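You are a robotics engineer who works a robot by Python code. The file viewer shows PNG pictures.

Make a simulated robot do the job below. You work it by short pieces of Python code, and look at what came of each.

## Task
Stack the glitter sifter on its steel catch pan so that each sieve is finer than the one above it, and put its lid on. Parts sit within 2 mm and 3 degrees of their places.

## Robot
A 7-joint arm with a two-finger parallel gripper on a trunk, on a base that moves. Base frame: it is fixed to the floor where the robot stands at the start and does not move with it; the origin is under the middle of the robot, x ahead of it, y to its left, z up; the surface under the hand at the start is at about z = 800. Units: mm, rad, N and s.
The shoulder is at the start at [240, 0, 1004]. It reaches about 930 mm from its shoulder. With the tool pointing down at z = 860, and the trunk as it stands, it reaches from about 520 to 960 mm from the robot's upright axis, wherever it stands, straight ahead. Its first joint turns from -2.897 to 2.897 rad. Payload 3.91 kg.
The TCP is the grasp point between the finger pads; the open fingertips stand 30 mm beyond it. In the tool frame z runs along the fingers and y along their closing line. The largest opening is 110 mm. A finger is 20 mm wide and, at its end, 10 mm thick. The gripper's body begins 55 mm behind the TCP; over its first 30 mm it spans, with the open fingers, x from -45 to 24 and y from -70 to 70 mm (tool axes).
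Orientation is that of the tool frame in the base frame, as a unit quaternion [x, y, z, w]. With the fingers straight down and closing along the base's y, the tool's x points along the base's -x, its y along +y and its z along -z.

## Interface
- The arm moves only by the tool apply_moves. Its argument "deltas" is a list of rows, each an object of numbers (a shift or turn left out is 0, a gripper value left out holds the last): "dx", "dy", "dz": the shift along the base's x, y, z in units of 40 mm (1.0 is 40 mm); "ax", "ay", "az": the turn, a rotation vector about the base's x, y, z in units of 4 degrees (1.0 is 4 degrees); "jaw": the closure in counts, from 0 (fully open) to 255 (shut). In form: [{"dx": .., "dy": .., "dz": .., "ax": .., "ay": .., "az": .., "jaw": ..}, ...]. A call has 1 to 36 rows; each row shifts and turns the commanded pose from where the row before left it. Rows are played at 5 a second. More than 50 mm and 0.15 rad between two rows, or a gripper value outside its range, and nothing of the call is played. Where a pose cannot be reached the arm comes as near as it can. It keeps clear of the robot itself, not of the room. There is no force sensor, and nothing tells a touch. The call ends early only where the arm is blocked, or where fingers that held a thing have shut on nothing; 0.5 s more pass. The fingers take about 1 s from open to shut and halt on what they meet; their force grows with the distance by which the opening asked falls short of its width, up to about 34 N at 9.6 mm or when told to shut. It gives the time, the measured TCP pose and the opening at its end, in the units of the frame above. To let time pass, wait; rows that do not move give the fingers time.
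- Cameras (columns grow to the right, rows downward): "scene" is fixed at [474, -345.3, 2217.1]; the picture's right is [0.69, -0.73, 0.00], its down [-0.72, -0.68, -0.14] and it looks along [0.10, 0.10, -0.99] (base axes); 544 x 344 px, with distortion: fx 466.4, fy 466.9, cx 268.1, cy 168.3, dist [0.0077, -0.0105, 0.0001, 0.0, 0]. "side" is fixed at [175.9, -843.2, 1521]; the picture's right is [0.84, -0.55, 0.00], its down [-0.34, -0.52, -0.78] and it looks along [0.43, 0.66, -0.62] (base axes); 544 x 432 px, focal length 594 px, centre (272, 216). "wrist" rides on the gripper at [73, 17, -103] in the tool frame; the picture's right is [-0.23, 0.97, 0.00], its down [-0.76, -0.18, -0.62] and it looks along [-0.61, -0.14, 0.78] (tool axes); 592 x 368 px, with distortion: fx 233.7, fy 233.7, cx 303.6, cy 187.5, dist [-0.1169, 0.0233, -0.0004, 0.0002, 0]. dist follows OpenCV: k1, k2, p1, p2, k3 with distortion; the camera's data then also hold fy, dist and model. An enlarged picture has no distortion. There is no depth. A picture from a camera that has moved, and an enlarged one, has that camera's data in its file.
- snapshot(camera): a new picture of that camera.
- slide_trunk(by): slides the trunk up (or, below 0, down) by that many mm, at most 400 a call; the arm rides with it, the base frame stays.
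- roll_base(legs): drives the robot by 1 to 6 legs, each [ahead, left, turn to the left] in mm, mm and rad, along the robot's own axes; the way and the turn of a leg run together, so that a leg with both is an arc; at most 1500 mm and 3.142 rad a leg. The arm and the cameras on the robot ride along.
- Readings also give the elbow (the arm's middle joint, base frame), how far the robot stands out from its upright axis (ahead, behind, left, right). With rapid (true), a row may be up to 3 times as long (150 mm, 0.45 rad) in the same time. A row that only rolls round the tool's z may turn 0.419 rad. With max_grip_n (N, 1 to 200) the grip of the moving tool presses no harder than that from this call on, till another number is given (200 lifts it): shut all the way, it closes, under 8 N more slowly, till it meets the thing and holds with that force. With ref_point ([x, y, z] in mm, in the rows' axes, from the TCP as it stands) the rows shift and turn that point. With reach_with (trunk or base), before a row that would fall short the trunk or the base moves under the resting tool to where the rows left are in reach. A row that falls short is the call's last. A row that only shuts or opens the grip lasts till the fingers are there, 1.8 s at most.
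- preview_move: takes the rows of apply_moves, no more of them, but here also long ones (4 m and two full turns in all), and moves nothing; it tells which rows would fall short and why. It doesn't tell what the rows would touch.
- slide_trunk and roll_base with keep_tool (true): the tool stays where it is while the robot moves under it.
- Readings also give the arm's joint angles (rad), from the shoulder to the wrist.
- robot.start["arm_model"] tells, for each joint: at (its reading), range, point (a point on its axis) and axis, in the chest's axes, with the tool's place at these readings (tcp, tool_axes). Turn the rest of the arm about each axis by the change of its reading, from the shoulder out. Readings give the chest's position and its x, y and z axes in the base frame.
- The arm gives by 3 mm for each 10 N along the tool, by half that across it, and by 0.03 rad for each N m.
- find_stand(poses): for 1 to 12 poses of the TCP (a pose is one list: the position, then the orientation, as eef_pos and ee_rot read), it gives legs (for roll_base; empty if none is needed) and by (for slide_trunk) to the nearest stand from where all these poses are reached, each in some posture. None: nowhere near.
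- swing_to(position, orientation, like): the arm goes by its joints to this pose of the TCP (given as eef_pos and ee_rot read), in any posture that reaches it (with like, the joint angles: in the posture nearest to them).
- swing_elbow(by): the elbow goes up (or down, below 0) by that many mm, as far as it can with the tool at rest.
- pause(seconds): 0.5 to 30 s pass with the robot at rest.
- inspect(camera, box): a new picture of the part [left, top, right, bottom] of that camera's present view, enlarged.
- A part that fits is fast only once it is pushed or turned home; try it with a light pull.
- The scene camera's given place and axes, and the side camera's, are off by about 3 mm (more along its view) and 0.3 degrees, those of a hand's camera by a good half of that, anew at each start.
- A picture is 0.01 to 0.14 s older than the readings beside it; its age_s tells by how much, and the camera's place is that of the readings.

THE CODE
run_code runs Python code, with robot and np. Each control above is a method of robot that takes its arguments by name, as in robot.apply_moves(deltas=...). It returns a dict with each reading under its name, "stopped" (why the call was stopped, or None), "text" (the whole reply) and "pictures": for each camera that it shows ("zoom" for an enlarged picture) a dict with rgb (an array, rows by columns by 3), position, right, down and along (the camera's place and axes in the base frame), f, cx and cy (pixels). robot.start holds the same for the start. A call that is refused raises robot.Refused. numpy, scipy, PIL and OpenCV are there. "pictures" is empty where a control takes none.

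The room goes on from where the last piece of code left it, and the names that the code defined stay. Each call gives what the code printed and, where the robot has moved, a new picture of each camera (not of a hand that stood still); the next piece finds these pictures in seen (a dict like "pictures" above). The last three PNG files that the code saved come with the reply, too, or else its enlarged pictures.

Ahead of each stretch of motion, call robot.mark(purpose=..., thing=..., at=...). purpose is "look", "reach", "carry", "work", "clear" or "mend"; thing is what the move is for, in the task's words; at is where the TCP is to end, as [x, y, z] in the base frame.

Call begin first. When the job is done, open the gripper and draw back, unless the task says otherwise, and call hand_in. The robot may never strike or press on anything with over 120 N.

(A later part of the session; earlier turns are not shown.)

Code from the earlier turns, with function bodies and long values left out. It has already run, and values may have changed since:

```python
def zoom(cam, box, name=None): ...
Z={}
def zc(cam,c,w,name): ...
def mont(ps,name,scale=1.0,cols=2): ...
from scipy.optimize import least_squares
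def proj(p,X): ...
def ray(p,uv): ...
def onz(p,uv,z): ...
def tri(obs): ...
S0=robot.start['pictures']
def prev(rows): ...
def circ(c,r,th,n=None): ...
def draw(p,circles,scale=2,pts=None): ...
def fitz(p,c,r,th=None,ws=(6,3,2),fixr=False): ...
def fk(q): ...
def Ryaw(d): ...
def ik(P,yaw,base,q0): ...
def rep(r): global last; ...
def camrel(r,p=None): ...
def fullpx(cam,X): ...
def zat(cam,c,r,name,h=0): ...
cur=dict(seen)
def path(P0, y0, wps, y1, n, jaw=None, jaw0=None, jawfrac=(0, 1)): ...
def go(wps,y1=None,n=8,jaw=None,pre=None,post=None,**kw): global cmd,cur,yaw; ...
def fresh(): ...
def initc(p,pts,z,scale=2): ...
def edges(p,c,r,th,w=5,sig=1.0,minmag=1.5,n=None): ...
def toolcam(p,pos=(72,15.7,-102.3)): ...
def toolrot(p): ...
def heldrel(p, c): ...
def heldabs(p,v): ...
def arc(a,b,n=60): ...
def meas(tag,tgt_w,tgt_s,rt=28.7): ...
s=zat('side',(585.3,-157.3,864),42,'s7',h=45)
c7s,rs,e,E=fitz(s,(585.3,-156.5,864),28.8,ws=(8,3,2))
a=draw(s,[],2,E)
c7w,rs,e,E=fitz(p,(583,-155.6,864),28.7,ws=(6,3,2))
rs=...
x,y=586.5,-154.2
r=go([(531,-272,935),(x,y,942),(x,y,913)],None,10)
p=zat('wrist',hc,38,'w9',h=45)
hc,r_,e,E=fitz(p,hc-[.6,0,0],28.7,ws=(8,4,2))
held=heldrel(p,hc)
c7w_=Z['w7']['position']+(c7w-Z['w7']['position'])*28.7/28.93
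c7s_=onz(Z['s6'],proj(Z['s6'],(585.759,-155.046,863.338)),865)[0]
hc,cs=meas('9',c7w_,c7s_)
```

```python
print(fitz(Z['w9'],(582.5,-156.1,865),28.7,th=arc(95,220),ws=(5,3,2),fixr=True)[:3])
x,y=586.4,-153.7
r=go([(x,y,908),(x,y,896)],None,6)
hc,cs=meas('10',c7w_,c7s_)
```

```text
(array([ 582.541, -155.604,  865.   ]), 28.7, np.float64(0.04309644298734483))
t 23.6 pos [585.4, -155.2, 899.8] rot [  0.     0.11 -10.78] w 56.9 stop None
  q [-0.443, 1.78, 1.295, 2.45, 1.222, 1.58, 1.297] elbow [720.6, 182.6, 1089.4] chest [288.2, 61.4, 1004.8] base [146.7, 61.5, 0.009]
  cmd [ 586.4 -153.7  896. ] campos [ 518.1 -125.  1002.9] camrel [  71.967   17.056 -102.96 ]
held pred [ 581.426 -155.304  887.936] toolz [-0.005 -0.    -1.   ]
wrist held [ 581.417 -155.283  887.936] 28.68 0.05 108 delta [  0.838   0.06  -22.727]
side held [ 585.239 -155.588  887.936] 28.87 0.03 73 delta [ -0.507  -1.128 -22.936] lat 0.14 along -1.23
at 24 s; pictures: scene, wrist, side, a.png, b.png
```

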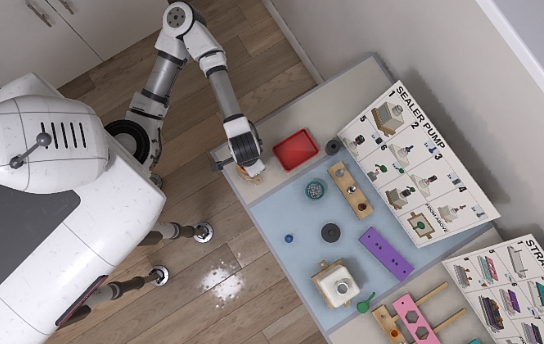

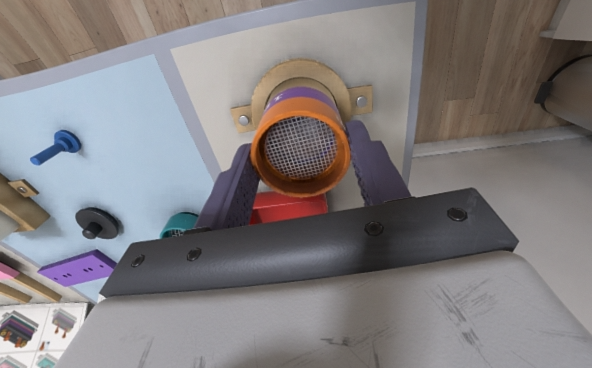

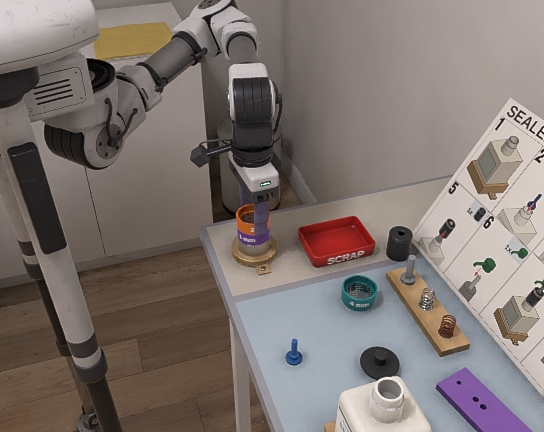

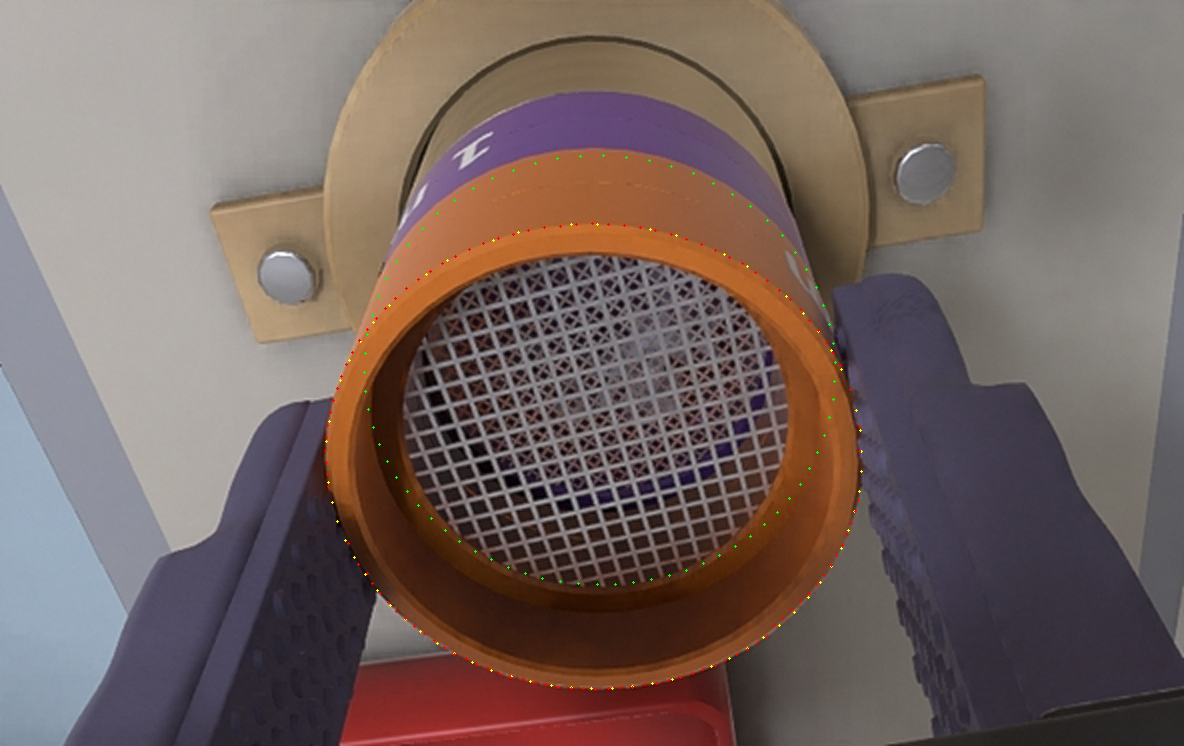

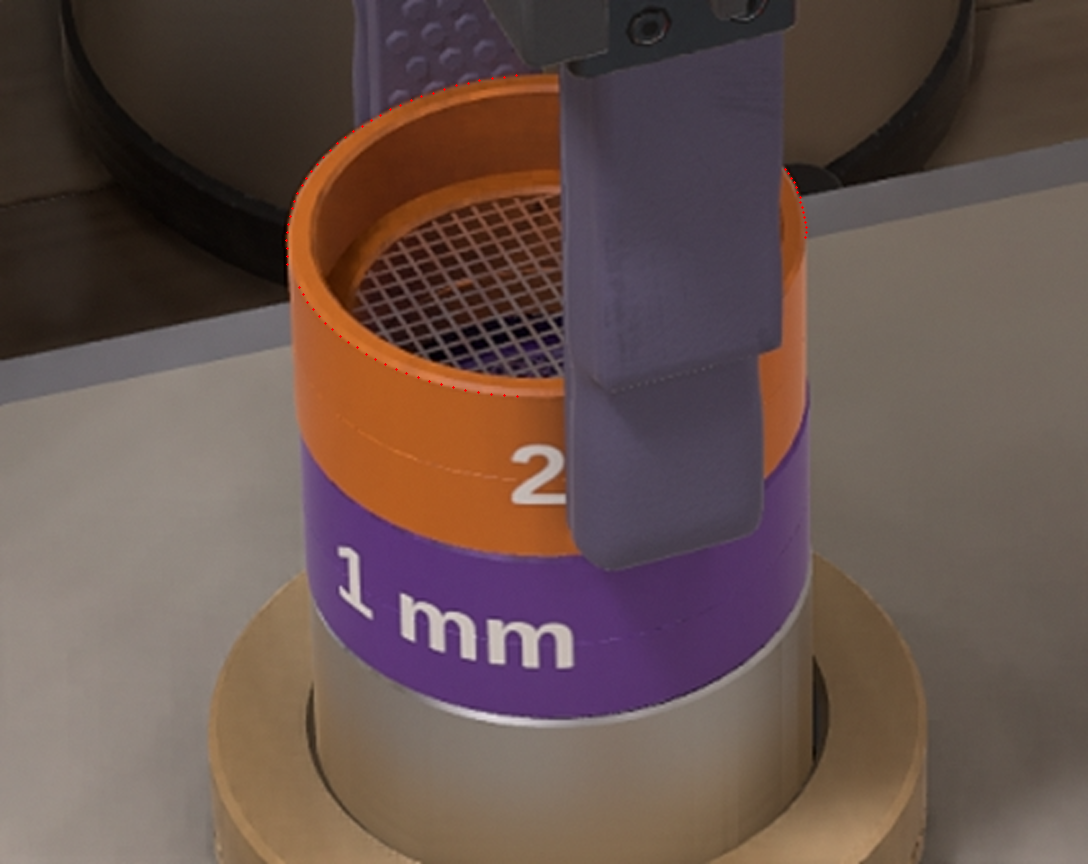

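```python
robot.mark(purpose='clear',thing='2 mm sieve',at=[587,-156.5,935])
r=go([(x,y,918),(587.5,-156.5,935)],None,3,pre=[{'jaw':72}])
s=zat('side',(585.3,-157.3,888),42,'s11',h=65)
c11s,rs,e,E=fitz(s,(585.2,-155.6,888),28.8,ws=(8,3,2));print('side orange',c11s,rs,e,len(E))
a=draw(s,[],1,E)
p=zat('wrist',(582,-155.6,888),45,'w11',h=45)
c11w,rs,e,E=fitz(p,(582,-155.6,888),28.7,ws=(6,3,2));print('wrist orange',c11w,rs,e,len(E))
mont([a,draw(p,[],1,E)],'a.png')
q=zat('scene',(664,-358,831),100,'c_te2')
tc=np.array([663.7,-358,825]);ey=np.array([.191,.982,0]);ex=np.array([.982,-.191,0])
P=[tc+sx*ex*10+sy*ey*d for sx in np.linspace(-1,1,8) for sy in(-1,1) for d in (39.5,53)]
mont([draw(q,[],2,proj(q,np.array(P)))],'b.png',cols=1)
p=zat('wrist',(664.6,-351.3,831),45,'w11_te',h=30)
c,rs,e,E=fitz(p,(664.6,-351.3,831),28.8,ws=(6,3,2));print('wrist teal',c,rs,e,len(E))
pl=zat('wrist',(605,-470,828),42,'w11_lid',h=28)
mont([draw(p,[],1,E),pl],'c.png')
```

```text
t 25.3 pos [587.8, -158.1, 936.2] rot [  0.     0.11 -10.78] w 78.8 stop None
  q [-0.438, 1.819, 1.196, 2.402, 1.126, 1.628, 1.311] elbow [714.5, 177.3, 1104.3] chest [288.5, 61.2, 1004.5] base [146.7, 61.5, 0.009]
  cmd [ 587.5 -156.5  935. ] campos [ 519.9 -127.1 1039.7] camrel [  72.707   17.73  -103.359]
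side orange [ 585.372 -155.622  888.   ] 28.935069006043957 0.019581304223068585 78
wrist orange [ 582.755 -154.84   888.   ] 28.768609660904264 0.018705600533536426 116
wrist teal [ 663.272 -350.385  831.   ] 28.41665334780286 0.0510961325606587 41
at 25 s; pictures: scene, wrist, side, a.png, b.png, c.png
```

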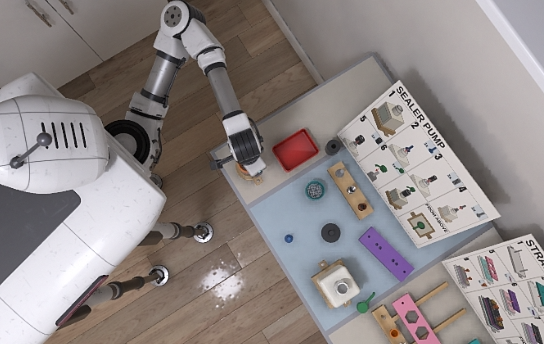

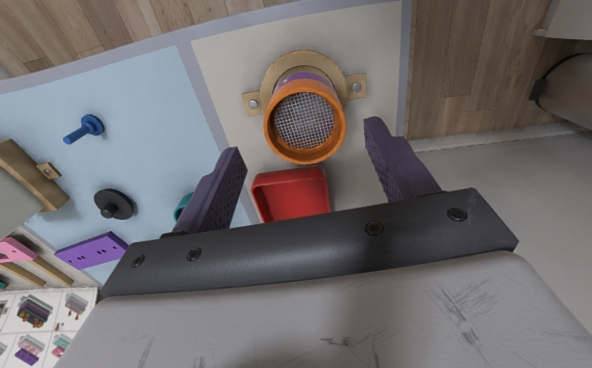

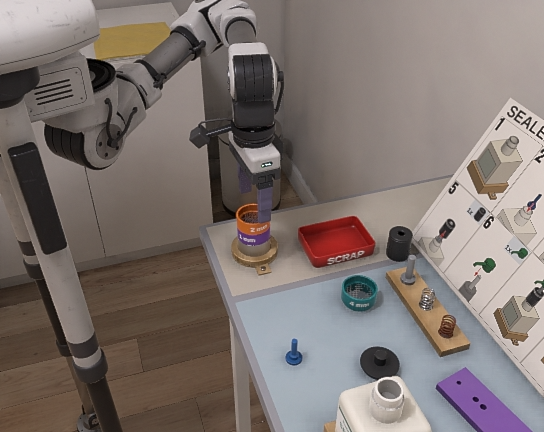

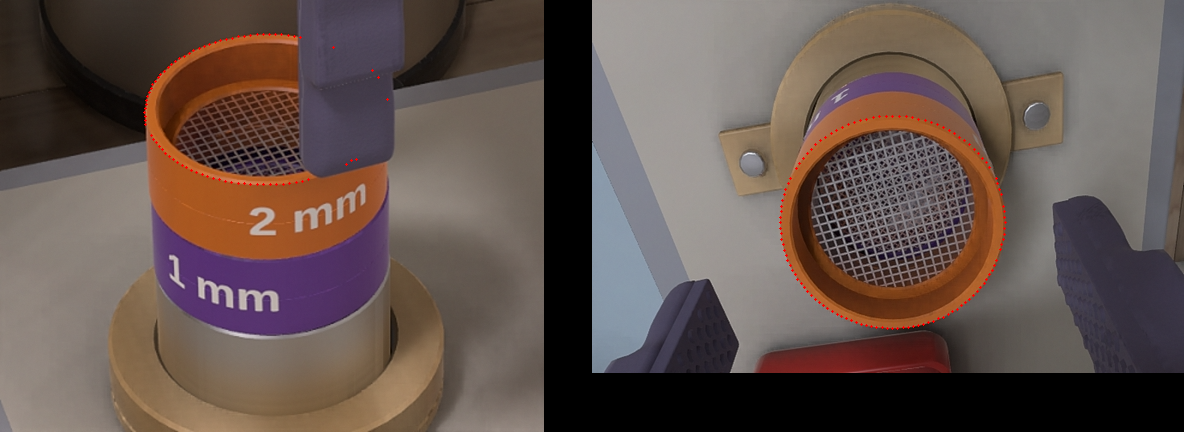

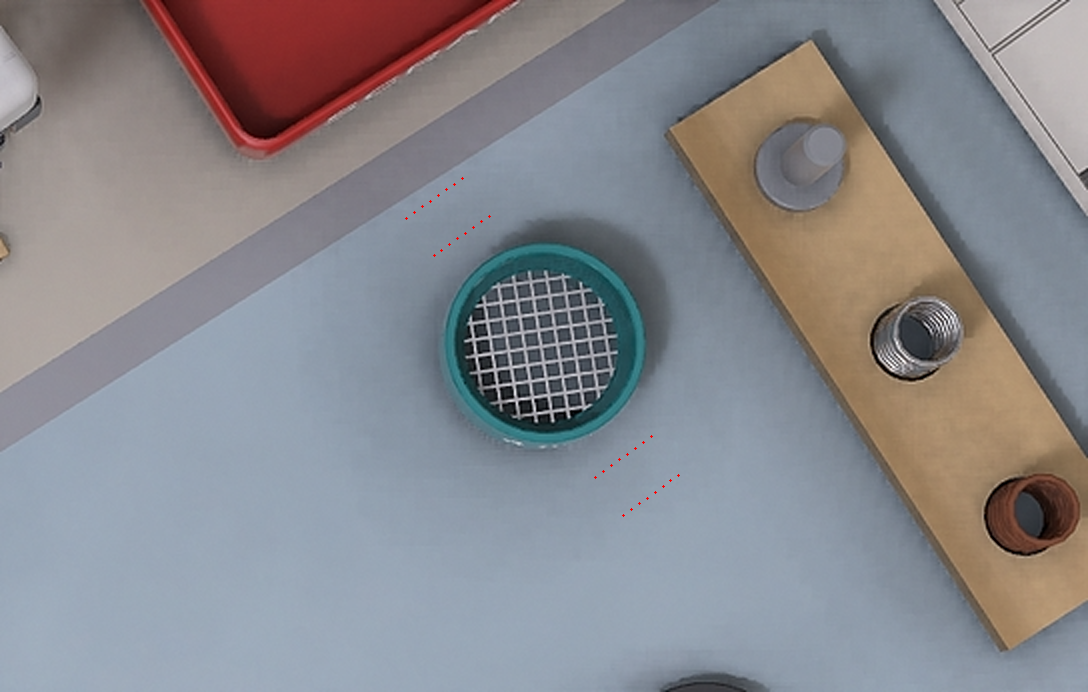

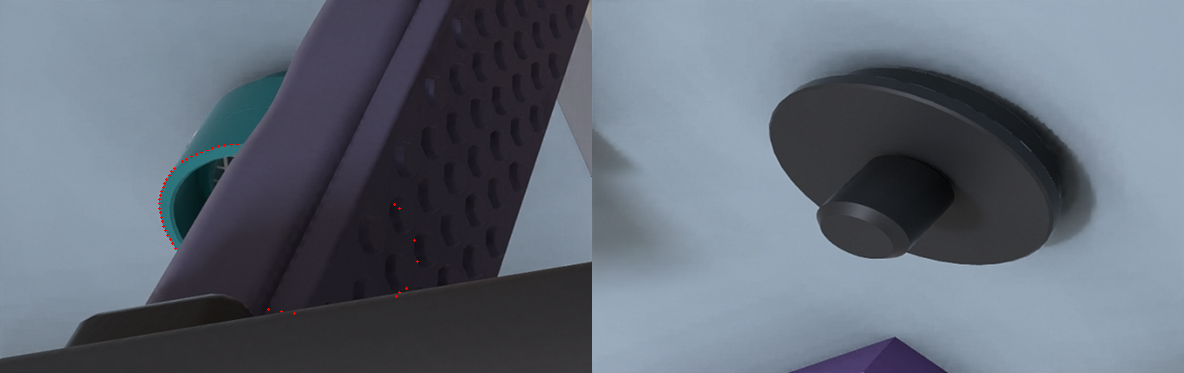

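```python
tx,ty=666.8,-349.0
robot.mark(purpose='reach',thing='4 mm sieve',at=[tx,ty,843])
r=go([(tx,ty,935),(tx,ty,872),(tx,ty,843)],None,11)
p=zat('wrist',(663.8,-351,831),40,'w12',h=30)
c,rs,e,E=fitz(p,(663.8,-351,831),28.7,ws=(10,4,2));ideal=heldabs(p,held);print('wrist teal',c,rs,e,len(E),'ideal',ideal)
pl=zat('wrist',(605,-470,828),40,'w12_lid',h=28)
mont([draw(p,[],1,E),pl],'c.png')
assert not r['stopped'] and np.linalg.norm((c-ideal)[:2])<2.5
r=rep(robot.apply_moves(deltas=[{'jaw':255}]))
assert 54<r['gripper_width']<60
x,y=586.9,-154.2
robot.mark(purpose='carry',thing='4 mm sieve',at=[x,y,921])
r=go([(tx-1,ty+2,955),(x,y,968),(x,y,935)],None,13)
hc=heldabs(cur['wrist'],held)
p=zat('wrist',hc,38,'w13',h=45)
hc,r_,e,E=fitz(p,hc+[(c-ideal)[0],0,0],28.7,ws=(8,4,2));print(hc,r_)
hc=p['position']+(hc-p['position'])*28.7/r_;held=heldrel(p,hc)
hc,cs=meas('13',c11w,c11s)
print('below',fitz(Z['w13'],c11w,28.7,th=arc(95,220),ws=(8,3,2),fixr=True)[:3])
```

```text
t 28.1 pos [666.5, -347.7, 843.8] rot [  0.     0.11 -10.78] w 78.8 stop None
  q [0.063, 1.735, 1.587, 1.82, 1.412, 1.515, 1.457] elbow [741.4, 3.8, 1063.4] chest [288.5, 61.2, 1004.5] base [146.7, 61.5, 0.009]
  cmd [ 666.8 -349.   843. ] campos [ 599.6 -319.5  945.7] camrel [  71.197   15.167 -101.761]
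wrist teal [ 663.997 -350.802  831.   ] 27.55606568574872 0.13687235701798883 61 ideal [ 663.113 -349.803  830.833]
t 29.3 pos [666.9, -347.9, 844.1] rot [  0.     0.11 -10.78] w 56.9 stop None
  q [0.063, 1.735, 1.585, 1.82, 1.412, 1.517, 1.457] elbow [740.8, 6.2, 1063.7] chest [288.5, 61.2, 1004.5] base [146.7, 61.5, 0.009]
t 32.3 pos [586.5, -152.9, 936.2] rot [  0.     0.11 -10.78] w 56.9 stop None
  q [-0.447, 1.808, 1.189, 2.41, 1.126, 1.635, 1.309] elbow [716.4, 182.5, 1102.3] chest [288.5, 61.2, 1004.5] base [146.7, 61.5, 0.009]
  cmd [ 586.9 -154.2  935. ] campos [ 519.4 -122.9 1039.9] camrel [  71.734   16.897 -103.561]
[ 583.631 -153.348  924.891] 28.2780280236765
held pred [ 584.582 -153.8    923.176] toolz [-0.006 -0.001 -1.   ]
wrist held [ 584.589 -153.809  923.176] 28.7 0.08 113 delta [ -1.834  -1.031 -35.176]
side held [ 587.277 -155.553  923.176] 28.96 0.07 66 delta [ -1.906  -0.069 -35.176] lat -1.6 along -1.04
below (array([ 583.151, -154.861,  888.   ]), 28.7, np.float64(0.04437394572617315))
at 32 s; pictures: scene, wrist, side, c.png, a.png, b.png
```

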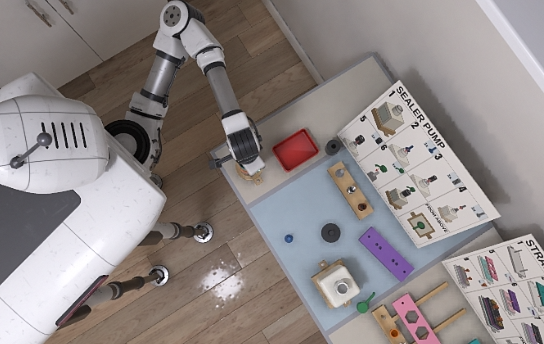

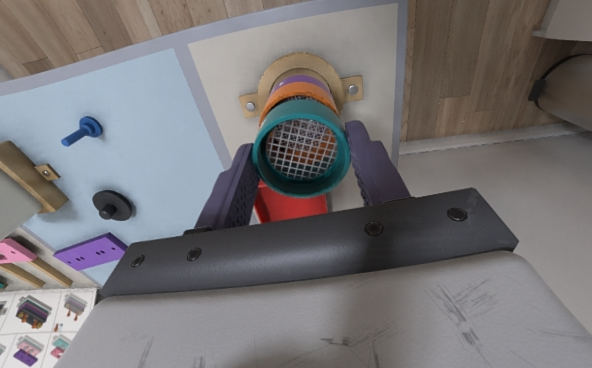

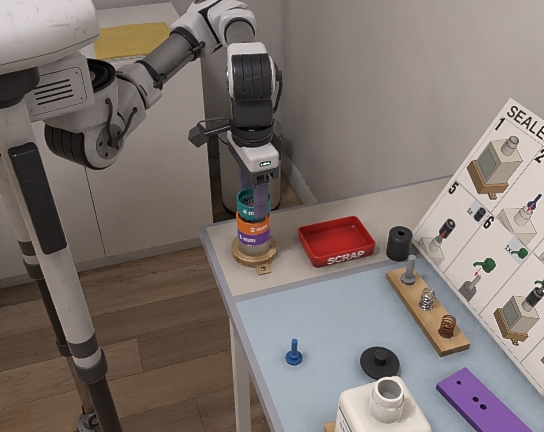

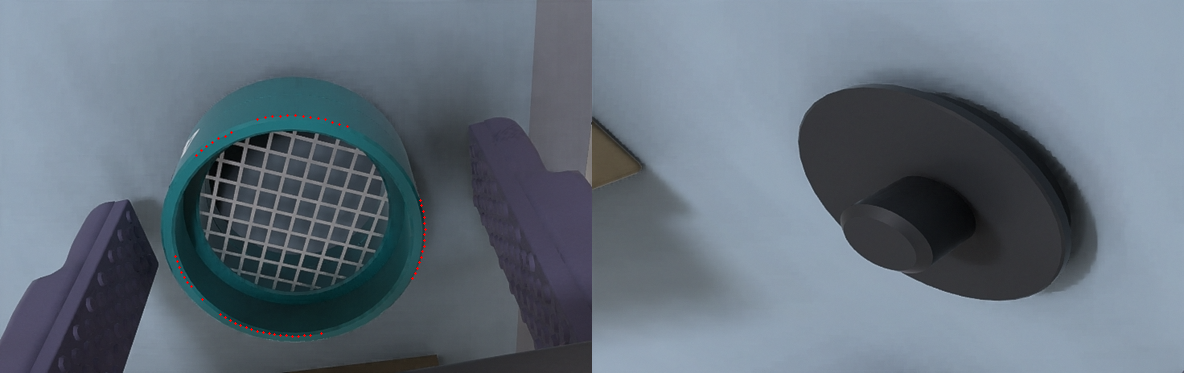

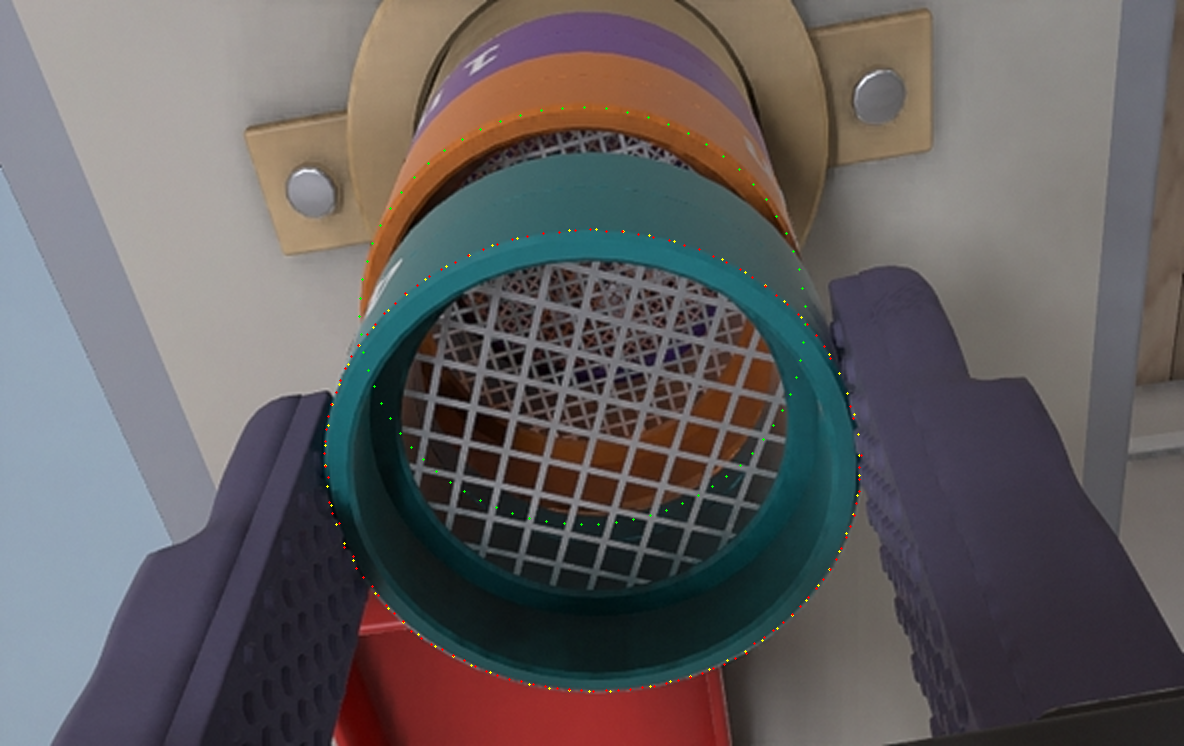

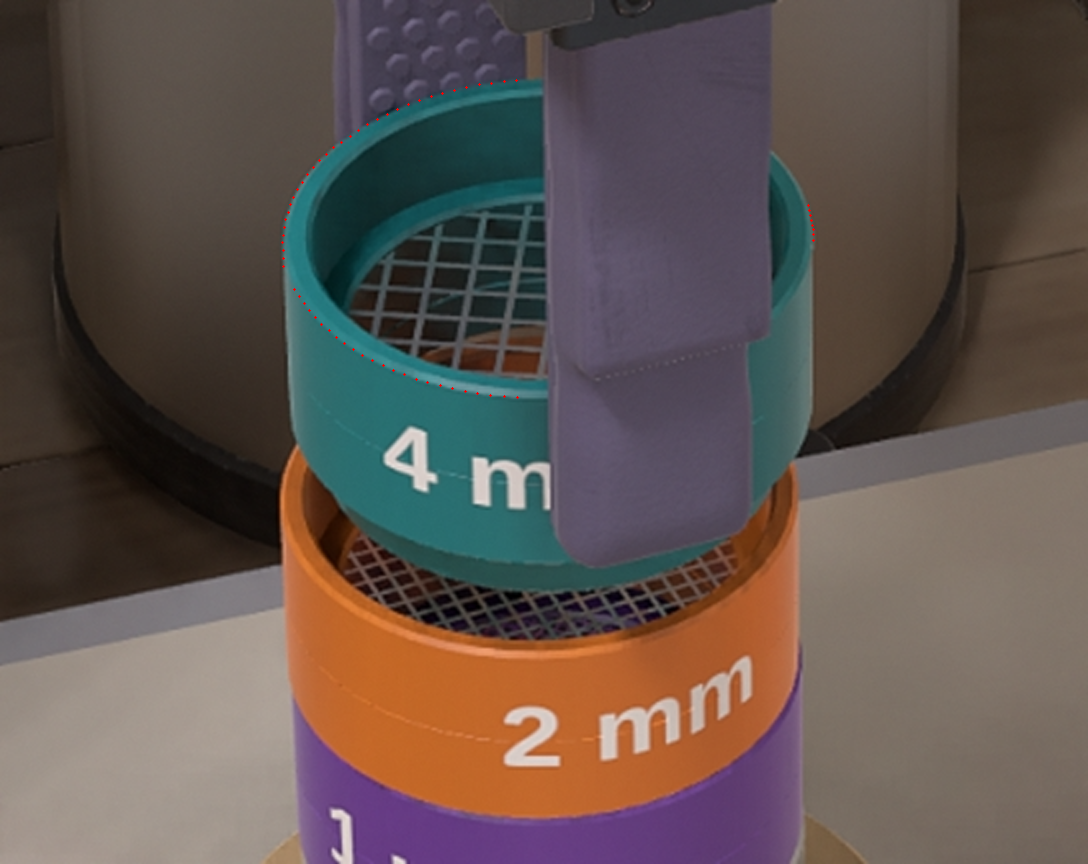

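```python
x,y=585.7,-154.9
r=go([(x,y,931),(x,y,927),(x,y,919.5)],None,6)
hc,cs=meas('14',c11w,c11s)
print('knob top',tri([(Z['w11_lid'],(863-592,233)),(Z['w12_lid'],(883-592,243)),(Z['w1_lid'],(837-592,217)),(Z['w_lid'],(873-592,597-373))]))
```

```text
t 33.7 pos [587.2, -154.5, 925.3] rot [ -0.11   0.11 -10.78] w 56.9 stop None
  q [-0.442, 1.798, 1.22, 2.424, 1.157, 1.618, 1.3] elbow [713.8, 182.5, 1094.8] chest [288.1, 61.5, 1004.8] base [146.7, 61.5, 0.009]
  cmd [ 585.7 -154.9  919.5] campos [ 518.  -124.8 1028.8] camrel [  73.721   16.004 -103.402]
held pred [ 583.329 -155.68   912.159] toolz [-0.005 -0.001 -1.   ]
wrist held [ 583.347 -155.703  912.159] 28.72 0.07 111 delta [ -0.592   0.863 -24.159]
side held [ 586.04  -157.019  912.159] 28.91 0.05 71 delta [ -0.668   1.397 -24.159] lat -1.29 along 0.86
knob top (array([ 605.4, -471.7,  827.1]), array([0.3, 0.9, 0.6, 0.2]))
at 34 s; pictures: scene, wrist, side, a.png, b.png
```

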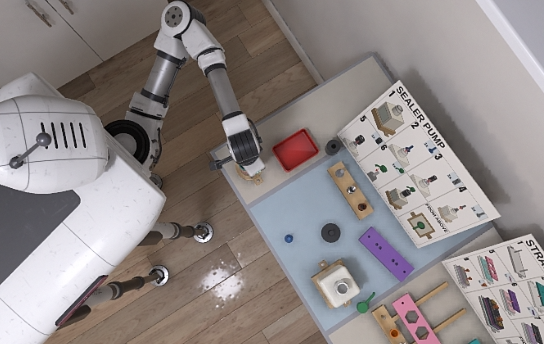

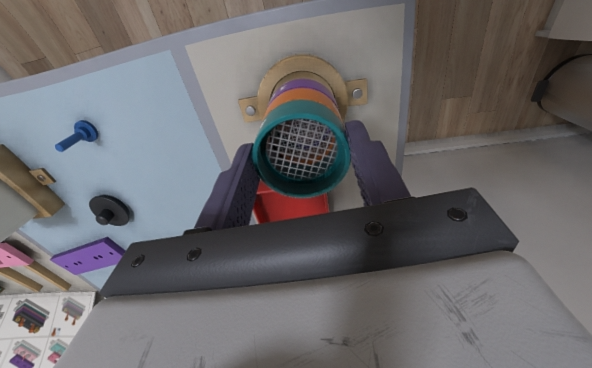

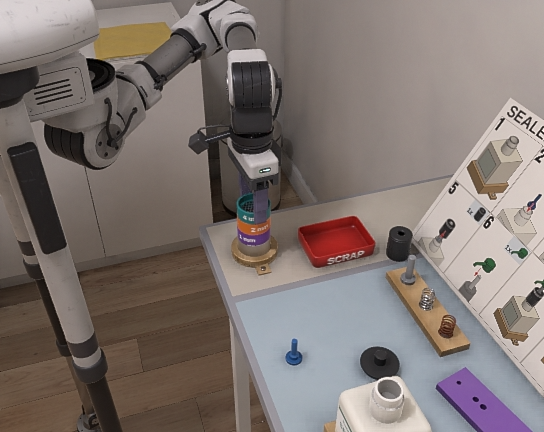

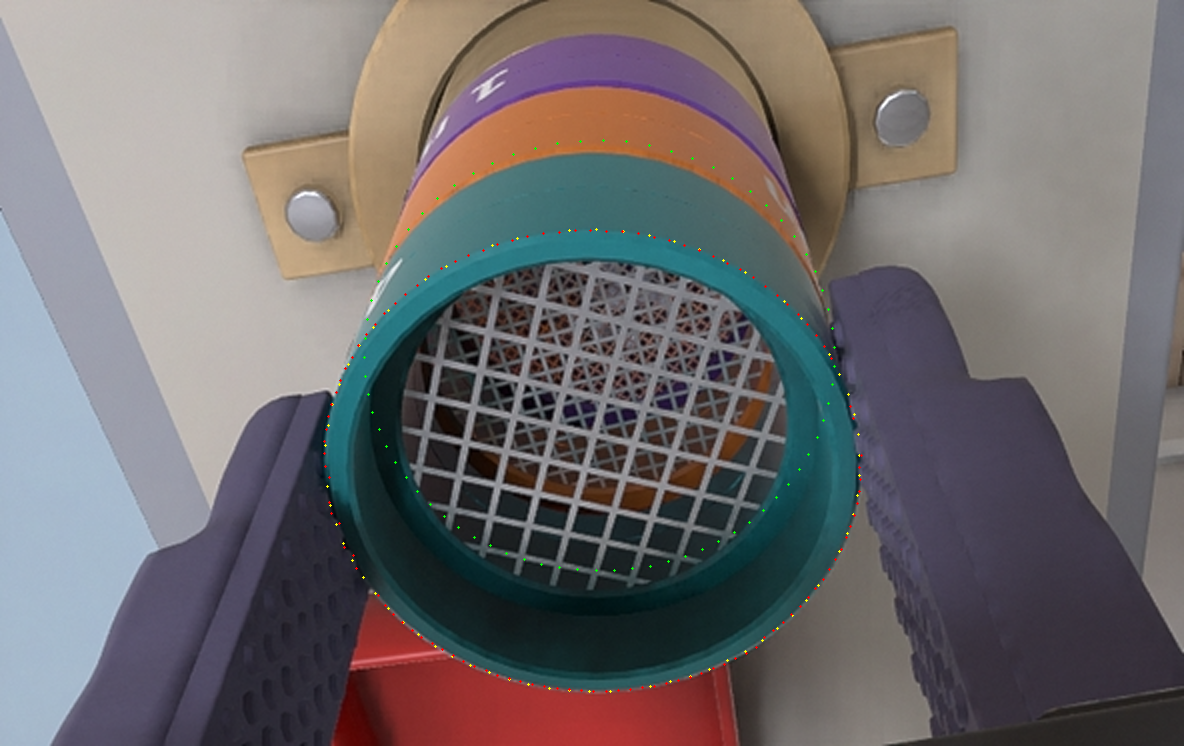

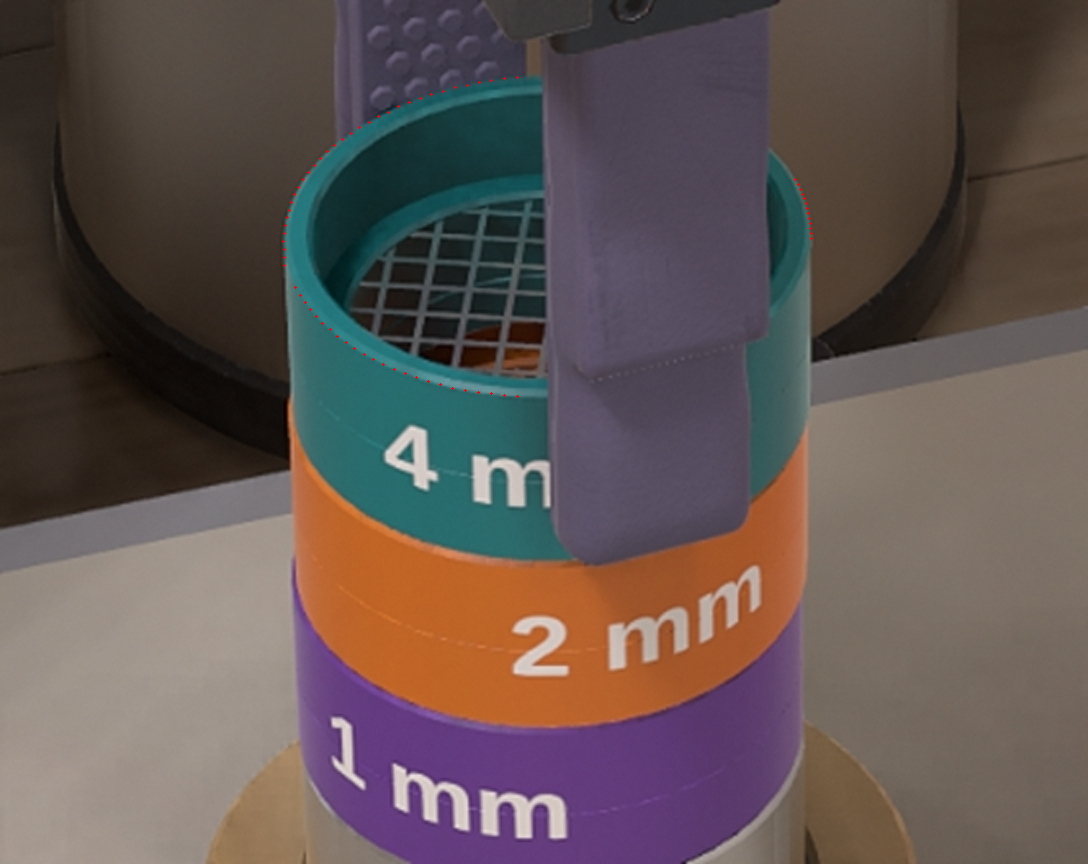

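```python
robot.mark(purpose='clear',thing='4 mm sieve',at=[586,-158,958])
r=go([(x,y,942),(586,-158,958)],None,3,pre=[{'jaw':72}])
s=zat('side',(585.3,-157.3,911),42,'s15',h=90)
c15s,rs,e,E=fitz(s,(586.6,-155.8,911),28.8,ws=(8,3,2));print('side teal',c15s,rs,e,len(E))
a=draw(s,[],1,E)
p=zat('wrist',(583.3,-155.6,911),45,'w15',h=45)
c15w,rs,e,E=fitz(p,(583.5,-155.6,911),28.7,ws=(6,3,2));print('wrist teal',c15w,rs,e,len(E))
mont([a,draw(p,[],1,E)],'a.png')
print('bottle corner',tri([(S0['side'],(399,378)),(S0['scene'],(343,265))]),'neck',tri([(S0['side'],(389,390)),(S0['scene'],(342,288))]))
q=zat('scene',(580,-520,850),130,'c_lid2')
tc=np.array([605.2,-478.6,900])
P=[tc+sx*ex*24+sy*ey*55 for sx in np.linspace(-1,1,12) for sy in(-1,1)]+[tc+sx*ex*24+sy*ey*55 for sy in np.linspace(-1,1,24) for sx in(-1,1)]
mont([draw(q,[(tc-73*ex+17*ey+[0,0,50],22)],2,proj(q,np.array(P)))],'b.png',cols=1)
kn=np.array([605.4,-471.7,827.1])
mont([draw(Z[k],[(kn,8),(kn-[0,0,16],9.5),(kn-[0,0,16],28.5),(kn-[0,0,19],28.7),(kn-[0,0,27],25)],1) for k in ('w11_lid','w12_lid','w1_lid','w_lid')],'c.png')
```

```text
t 35.3 pos [584.8, -157.0, 959.1] rot [ -0.11   0.11 -10.78] w 78.7 stop None
  q [-0.431, 1.834, 1.134, 2.375, 1.072, 1.662, 1.306] elbow [712.8, 175.7, 1114.8] chest [288.5, 61.2, 1004.5] base [146.7, 61.5, 0.009]
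  cmd [ 586. -158.  958.] campos [ 518.1 -127.  1060.8] camrel [  71.318   16.77  -101.608]
side teal [ 586.573 -158.007  911.   ] 28.229408003405116 0.16266112750445494 48
wrist teal [ 584.733 -155.182  911.   ] 28.718145015251444 0.009725652652484484 120
bottle corner (array([ 553.8, -553. ,  906.1]), array([0.9, 0.9])) neck (array([ 504.2, -582.6,  955.2]), array([1.9, 1.9]))
at 35 s; pictures: scene, wrist, side, a.png, b.png, c.png
```

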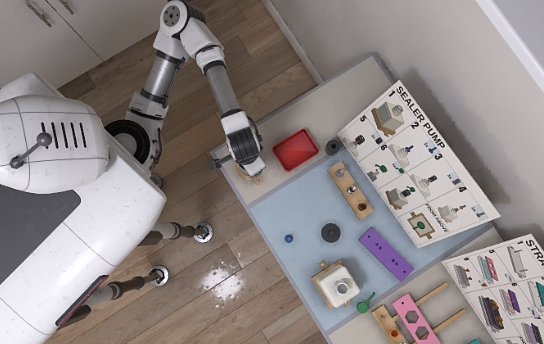

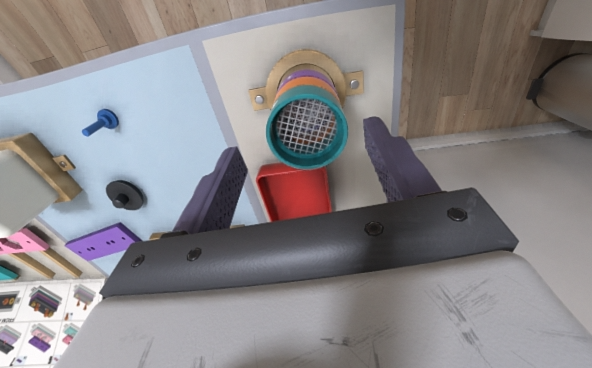

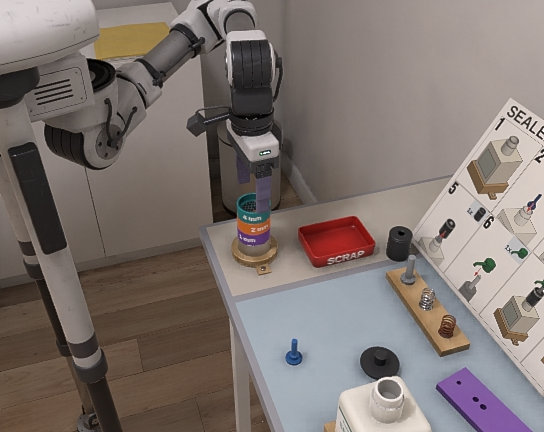

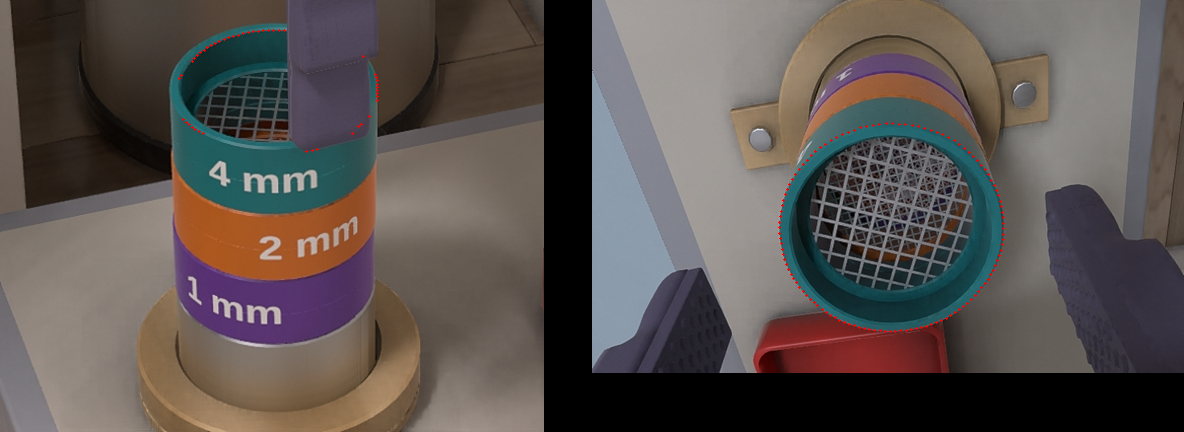

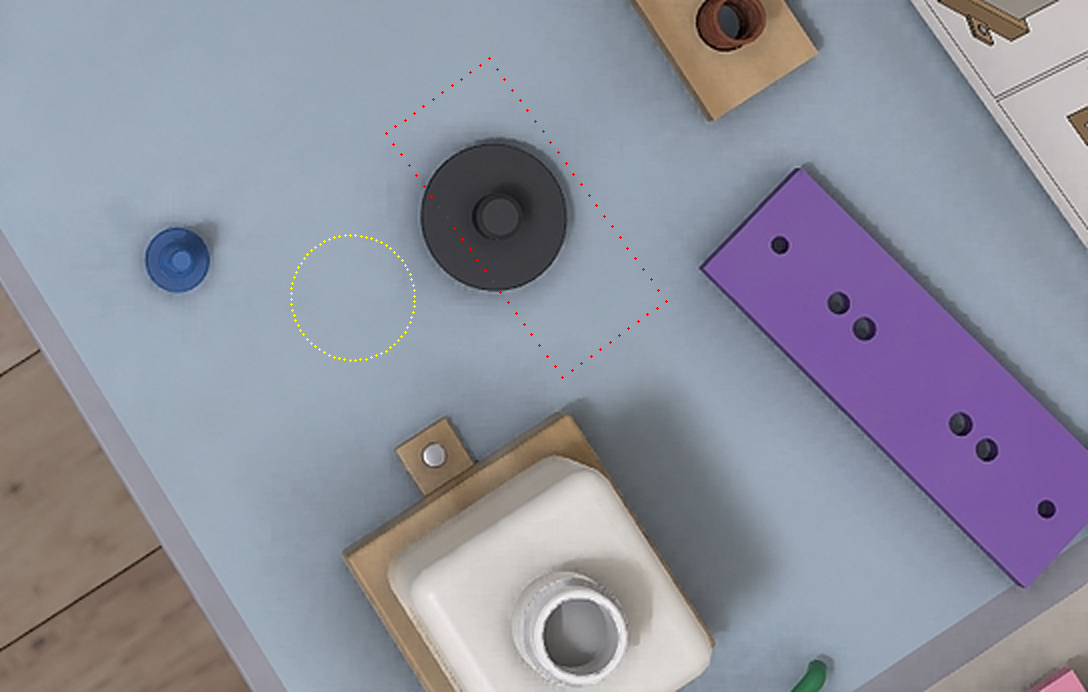

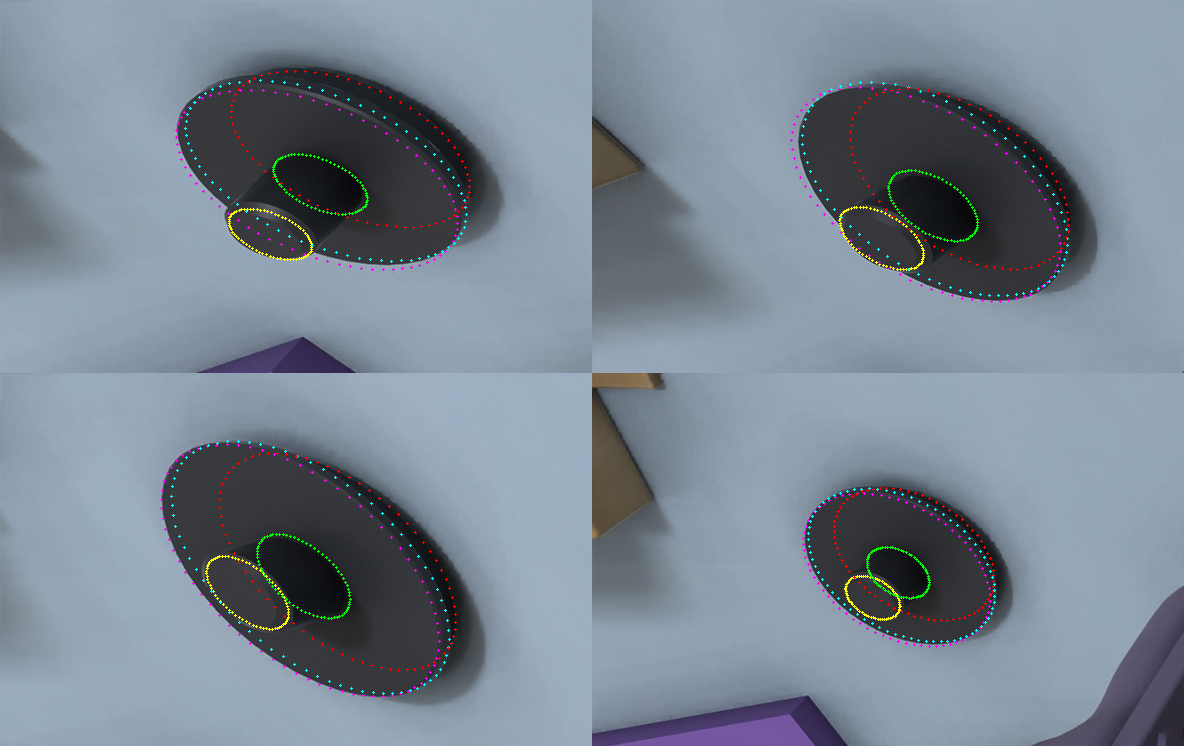

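```python
tx,ty=608.2,-470.3
robot.mark(purpose='reach',thing='lid',at=[tx,ty,843])
r=go([(tx,ty+3,950),(tx,ty,872),(tx,ty,843)],None,14,jaw=155,jawfrac=(.3,1))
p=zat('wrist',(605.4,-471.7,827),42,'w16',h=28)
c,rs,e,E=fitz(p,(605.4,-471.7,810.3),28.8,ws=(10,4,2));print('wrist lid',c,rs,e,len(E),'ideal',heldabs(p,heldrel(Z['w3_pu'],(978.016,-226.204,831))))
mont([draw(p,[],2,E)],'a.png',cols=1)
s=zat('side',(607,-471,830),45,'s16',h=30);mont([s],'b.png',cols=1)
```

```text
t 38.4 pos [610.6, -472.3, 843.2] rot [ -0.11   0.   -10.78] w 42.5 stop None
  q [0.44, 1.742, 1.648, 1.484, 1.393, 1.51, 1.424] elbow [697.7, -119.8, 1064.1] chest [288.6, 61.2, 1004.5] base [146.7, 61.5, 0.009]
  cmd [ 608.2 -470.3  843. ] campos [ 542.  -442.6  947.5] camrel [  72.926   16.134 -104.346]
wrist lid [ 605.564 -473.101  810.3  ] 29.379469817051877 0.11305078425819559 71 ideal [ 606.485 -473.094  832.869]
at 38 s; pictures: scene, wrist, side, a.png, b.png
```

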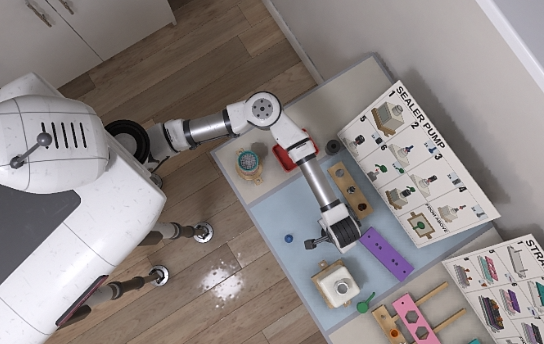

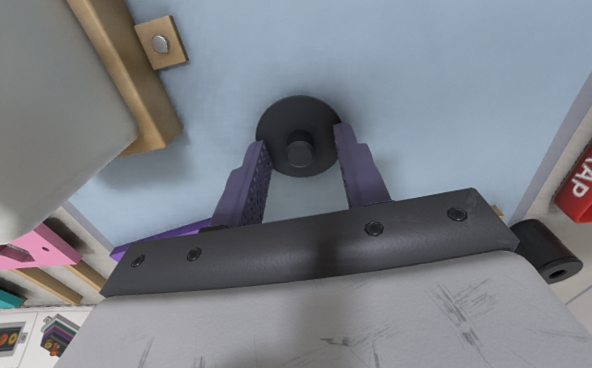

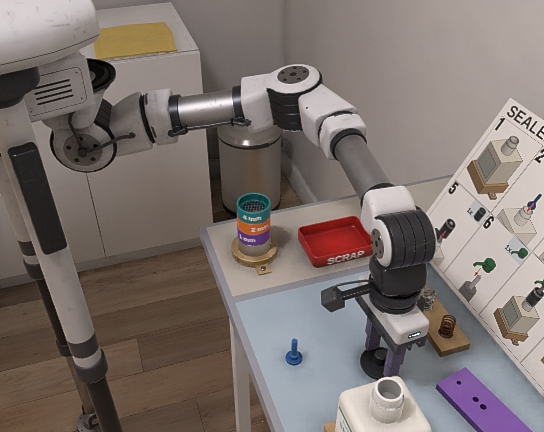

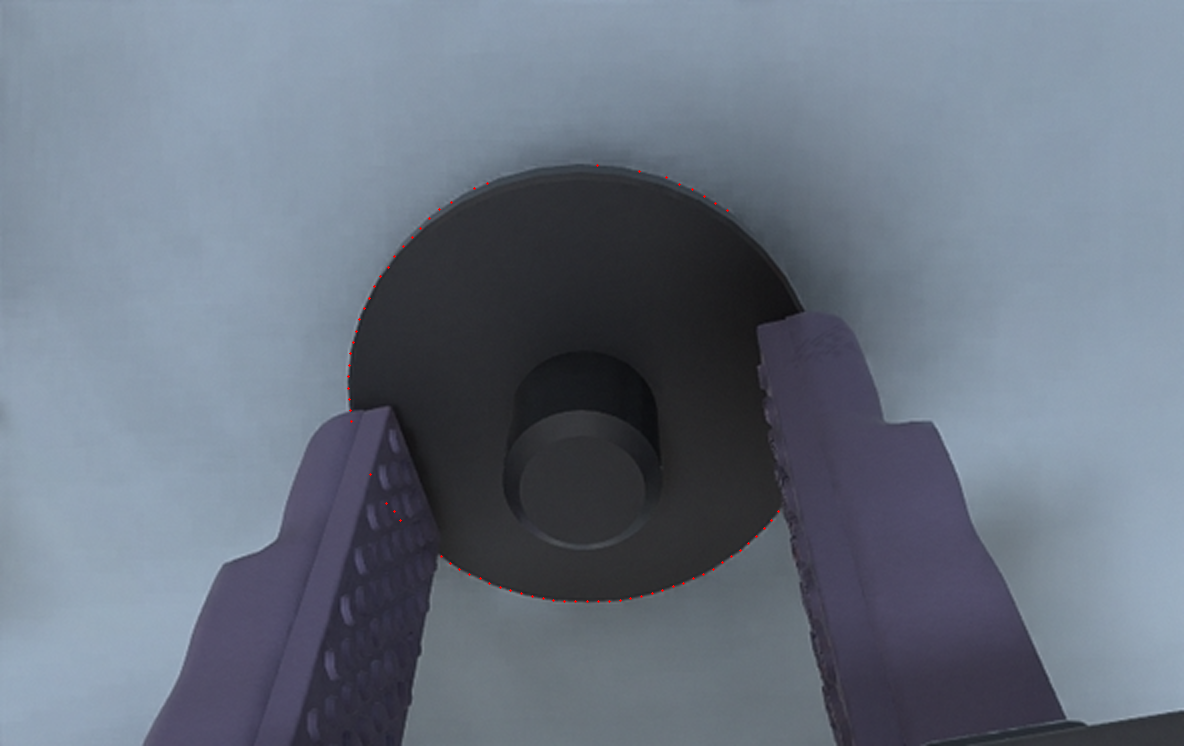

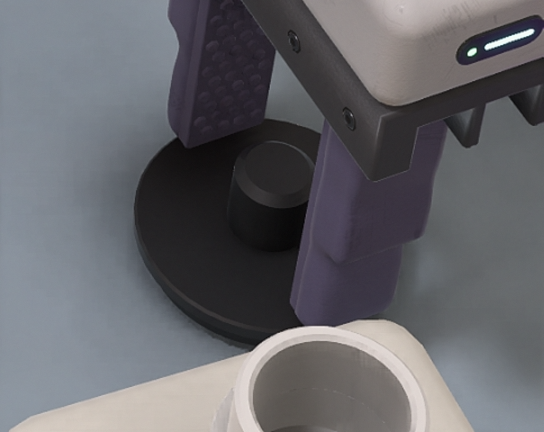

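```python
s=zat('side',(585.3,-157.3,911),42,'s17',h=90)
c17s,rs,e,E=fitz(s,(586.9,-155.3,911),28.9,ws=(3,2));print('side teal',c17s,rs,e,len(E))
q=zat('scene',(582,-163,911),50,'c17',h=100)
mont([draw(s,[],1,E),q],'c.png')
r=rep(robot.apply_moves(deltas=[{'jaw':255}]))
assert 15<r['gripper_width']<22
fresh()
p=zat('wrist',(605.6,-473,815),38,'w17',h=10)
def fitlid(p,c,ws=(8,4,2)):
    # silhouette: far side is the top edge, near side the bottom edge 2.5 mm lower
    c=np.array(c,float);r=28.7
    for w in ws:
        E1=edges(p,c,r,arc(-55,35,40),w);E2=edges(p,c-[0,0,2.5],r,arc(105,235,50),w)
        X=np.r_[onz(p,E1,c[2]),onz(p,E2,c[2]-2.5)]
        s=least_squares(lambda v:np.linalg.norm(X[:,:2]-v[:2],axis=1)-v[2],[c[0],c[1],r],loss='soft_l1',f_scale=.15)
        c[:2]=s.x[:2];r=s.x[2]
    return c,r,np.median(abs(s.fun)),np.r_[E1,E2]
c,rs,e,E=fitlid(p,(606,-473,811.5));print('lid',c,rs,e,len(E))
c=p['position']+(c-p['position'])*28.7/rs;print(c);held=heldrel(p,c)
x,y=587.2,-154.6
robot.mark(purpose='carry',thing='lid',at=[x,y,946])
r=go([(608,-462,975),(x,y,996),(x,y,960)],None,15)
hc=heldabs(cur['wrist'],held);print('pred',hc)
p=zat('wrist',hc,38,'w18',h=35)
hc,rs,e,E=fitlid(p,hc,(4,2));print('lid',hc,rs,e,len(E))
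cb,rb,e,E2=fitz(p,(584,-155.3,911),28.7,th=arc(95,230),ws=(8,3,2),fixr=True);print('below',cb,e,len(E2),'delta',cb-hc)
mont([draw(p,[(cb,28.7)],2,np.r_[E,E2])],'a.png',cols=1)
s=zat('side',hc+[2.9,-1,5],40,'s18',h=40)
mont([draw(s,[(np.r_[c17s[:2],hc[2]],28.9),(np.r_[c17s[:2],hc[2]-2.5],28.9)],2)],'b.png',cols=1)
```

```text
side teal [ 586.966 -155.381  911.   ] 28.948119798239446 0.049754184217714936 117
t 39.4 pos [610.6, -472.3, 843.4] rot [ -0.11   0.   -10.78] w 16.6 stop None
  q [0.44, 1.742, 1.648, 1.484, 1.393, 1.51, 1.424] elbow [697.7, -119.8, 1064.1] chest [288.5, 61.2, 1004.5] base [146.7, 61.5, 0.009]
  cmd [ 608.2 -470.3  843. ] campos [ 542.  -442.5  947.7] camrel [  72.944   16.232 -104.346]
lid [ 605.226 -472.913  811.5  ] 28.929951815140114 0.03410906681017423 57
[ 604.723 -472.671  812.583]
t 42.9 pos [587.0, -154.4, 961.5] rot [ -0.11   0.   -10.91] w 16.6 stop None
  q [-0.438, 1.831, 1.124, 2.375, 1.068, 1.674, 1.311] elbow [712.6, 178.4, 1107.2] chest [288.5, 61.2, 1004.3] base [146.7, 61.5, 0.009]
  cmd [ 587.2 -154.6  960. ] campos [ 518.8 -125.7 1064.6] camrel [  72.379   15.071 -103.144]
pred [ 581.534 -155.866  929.492]
lid [ 581.454 -155.782  929.492] 28.70275873849408 0.06042549872519842 56
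below [ 584.91  -156.539  911.   ] 0.05824116650460631 42 delta [  3.455  -0.757 -18.492]
at 43 s; pictures: scene, wrist, side, c.png, a.png, b.png
```

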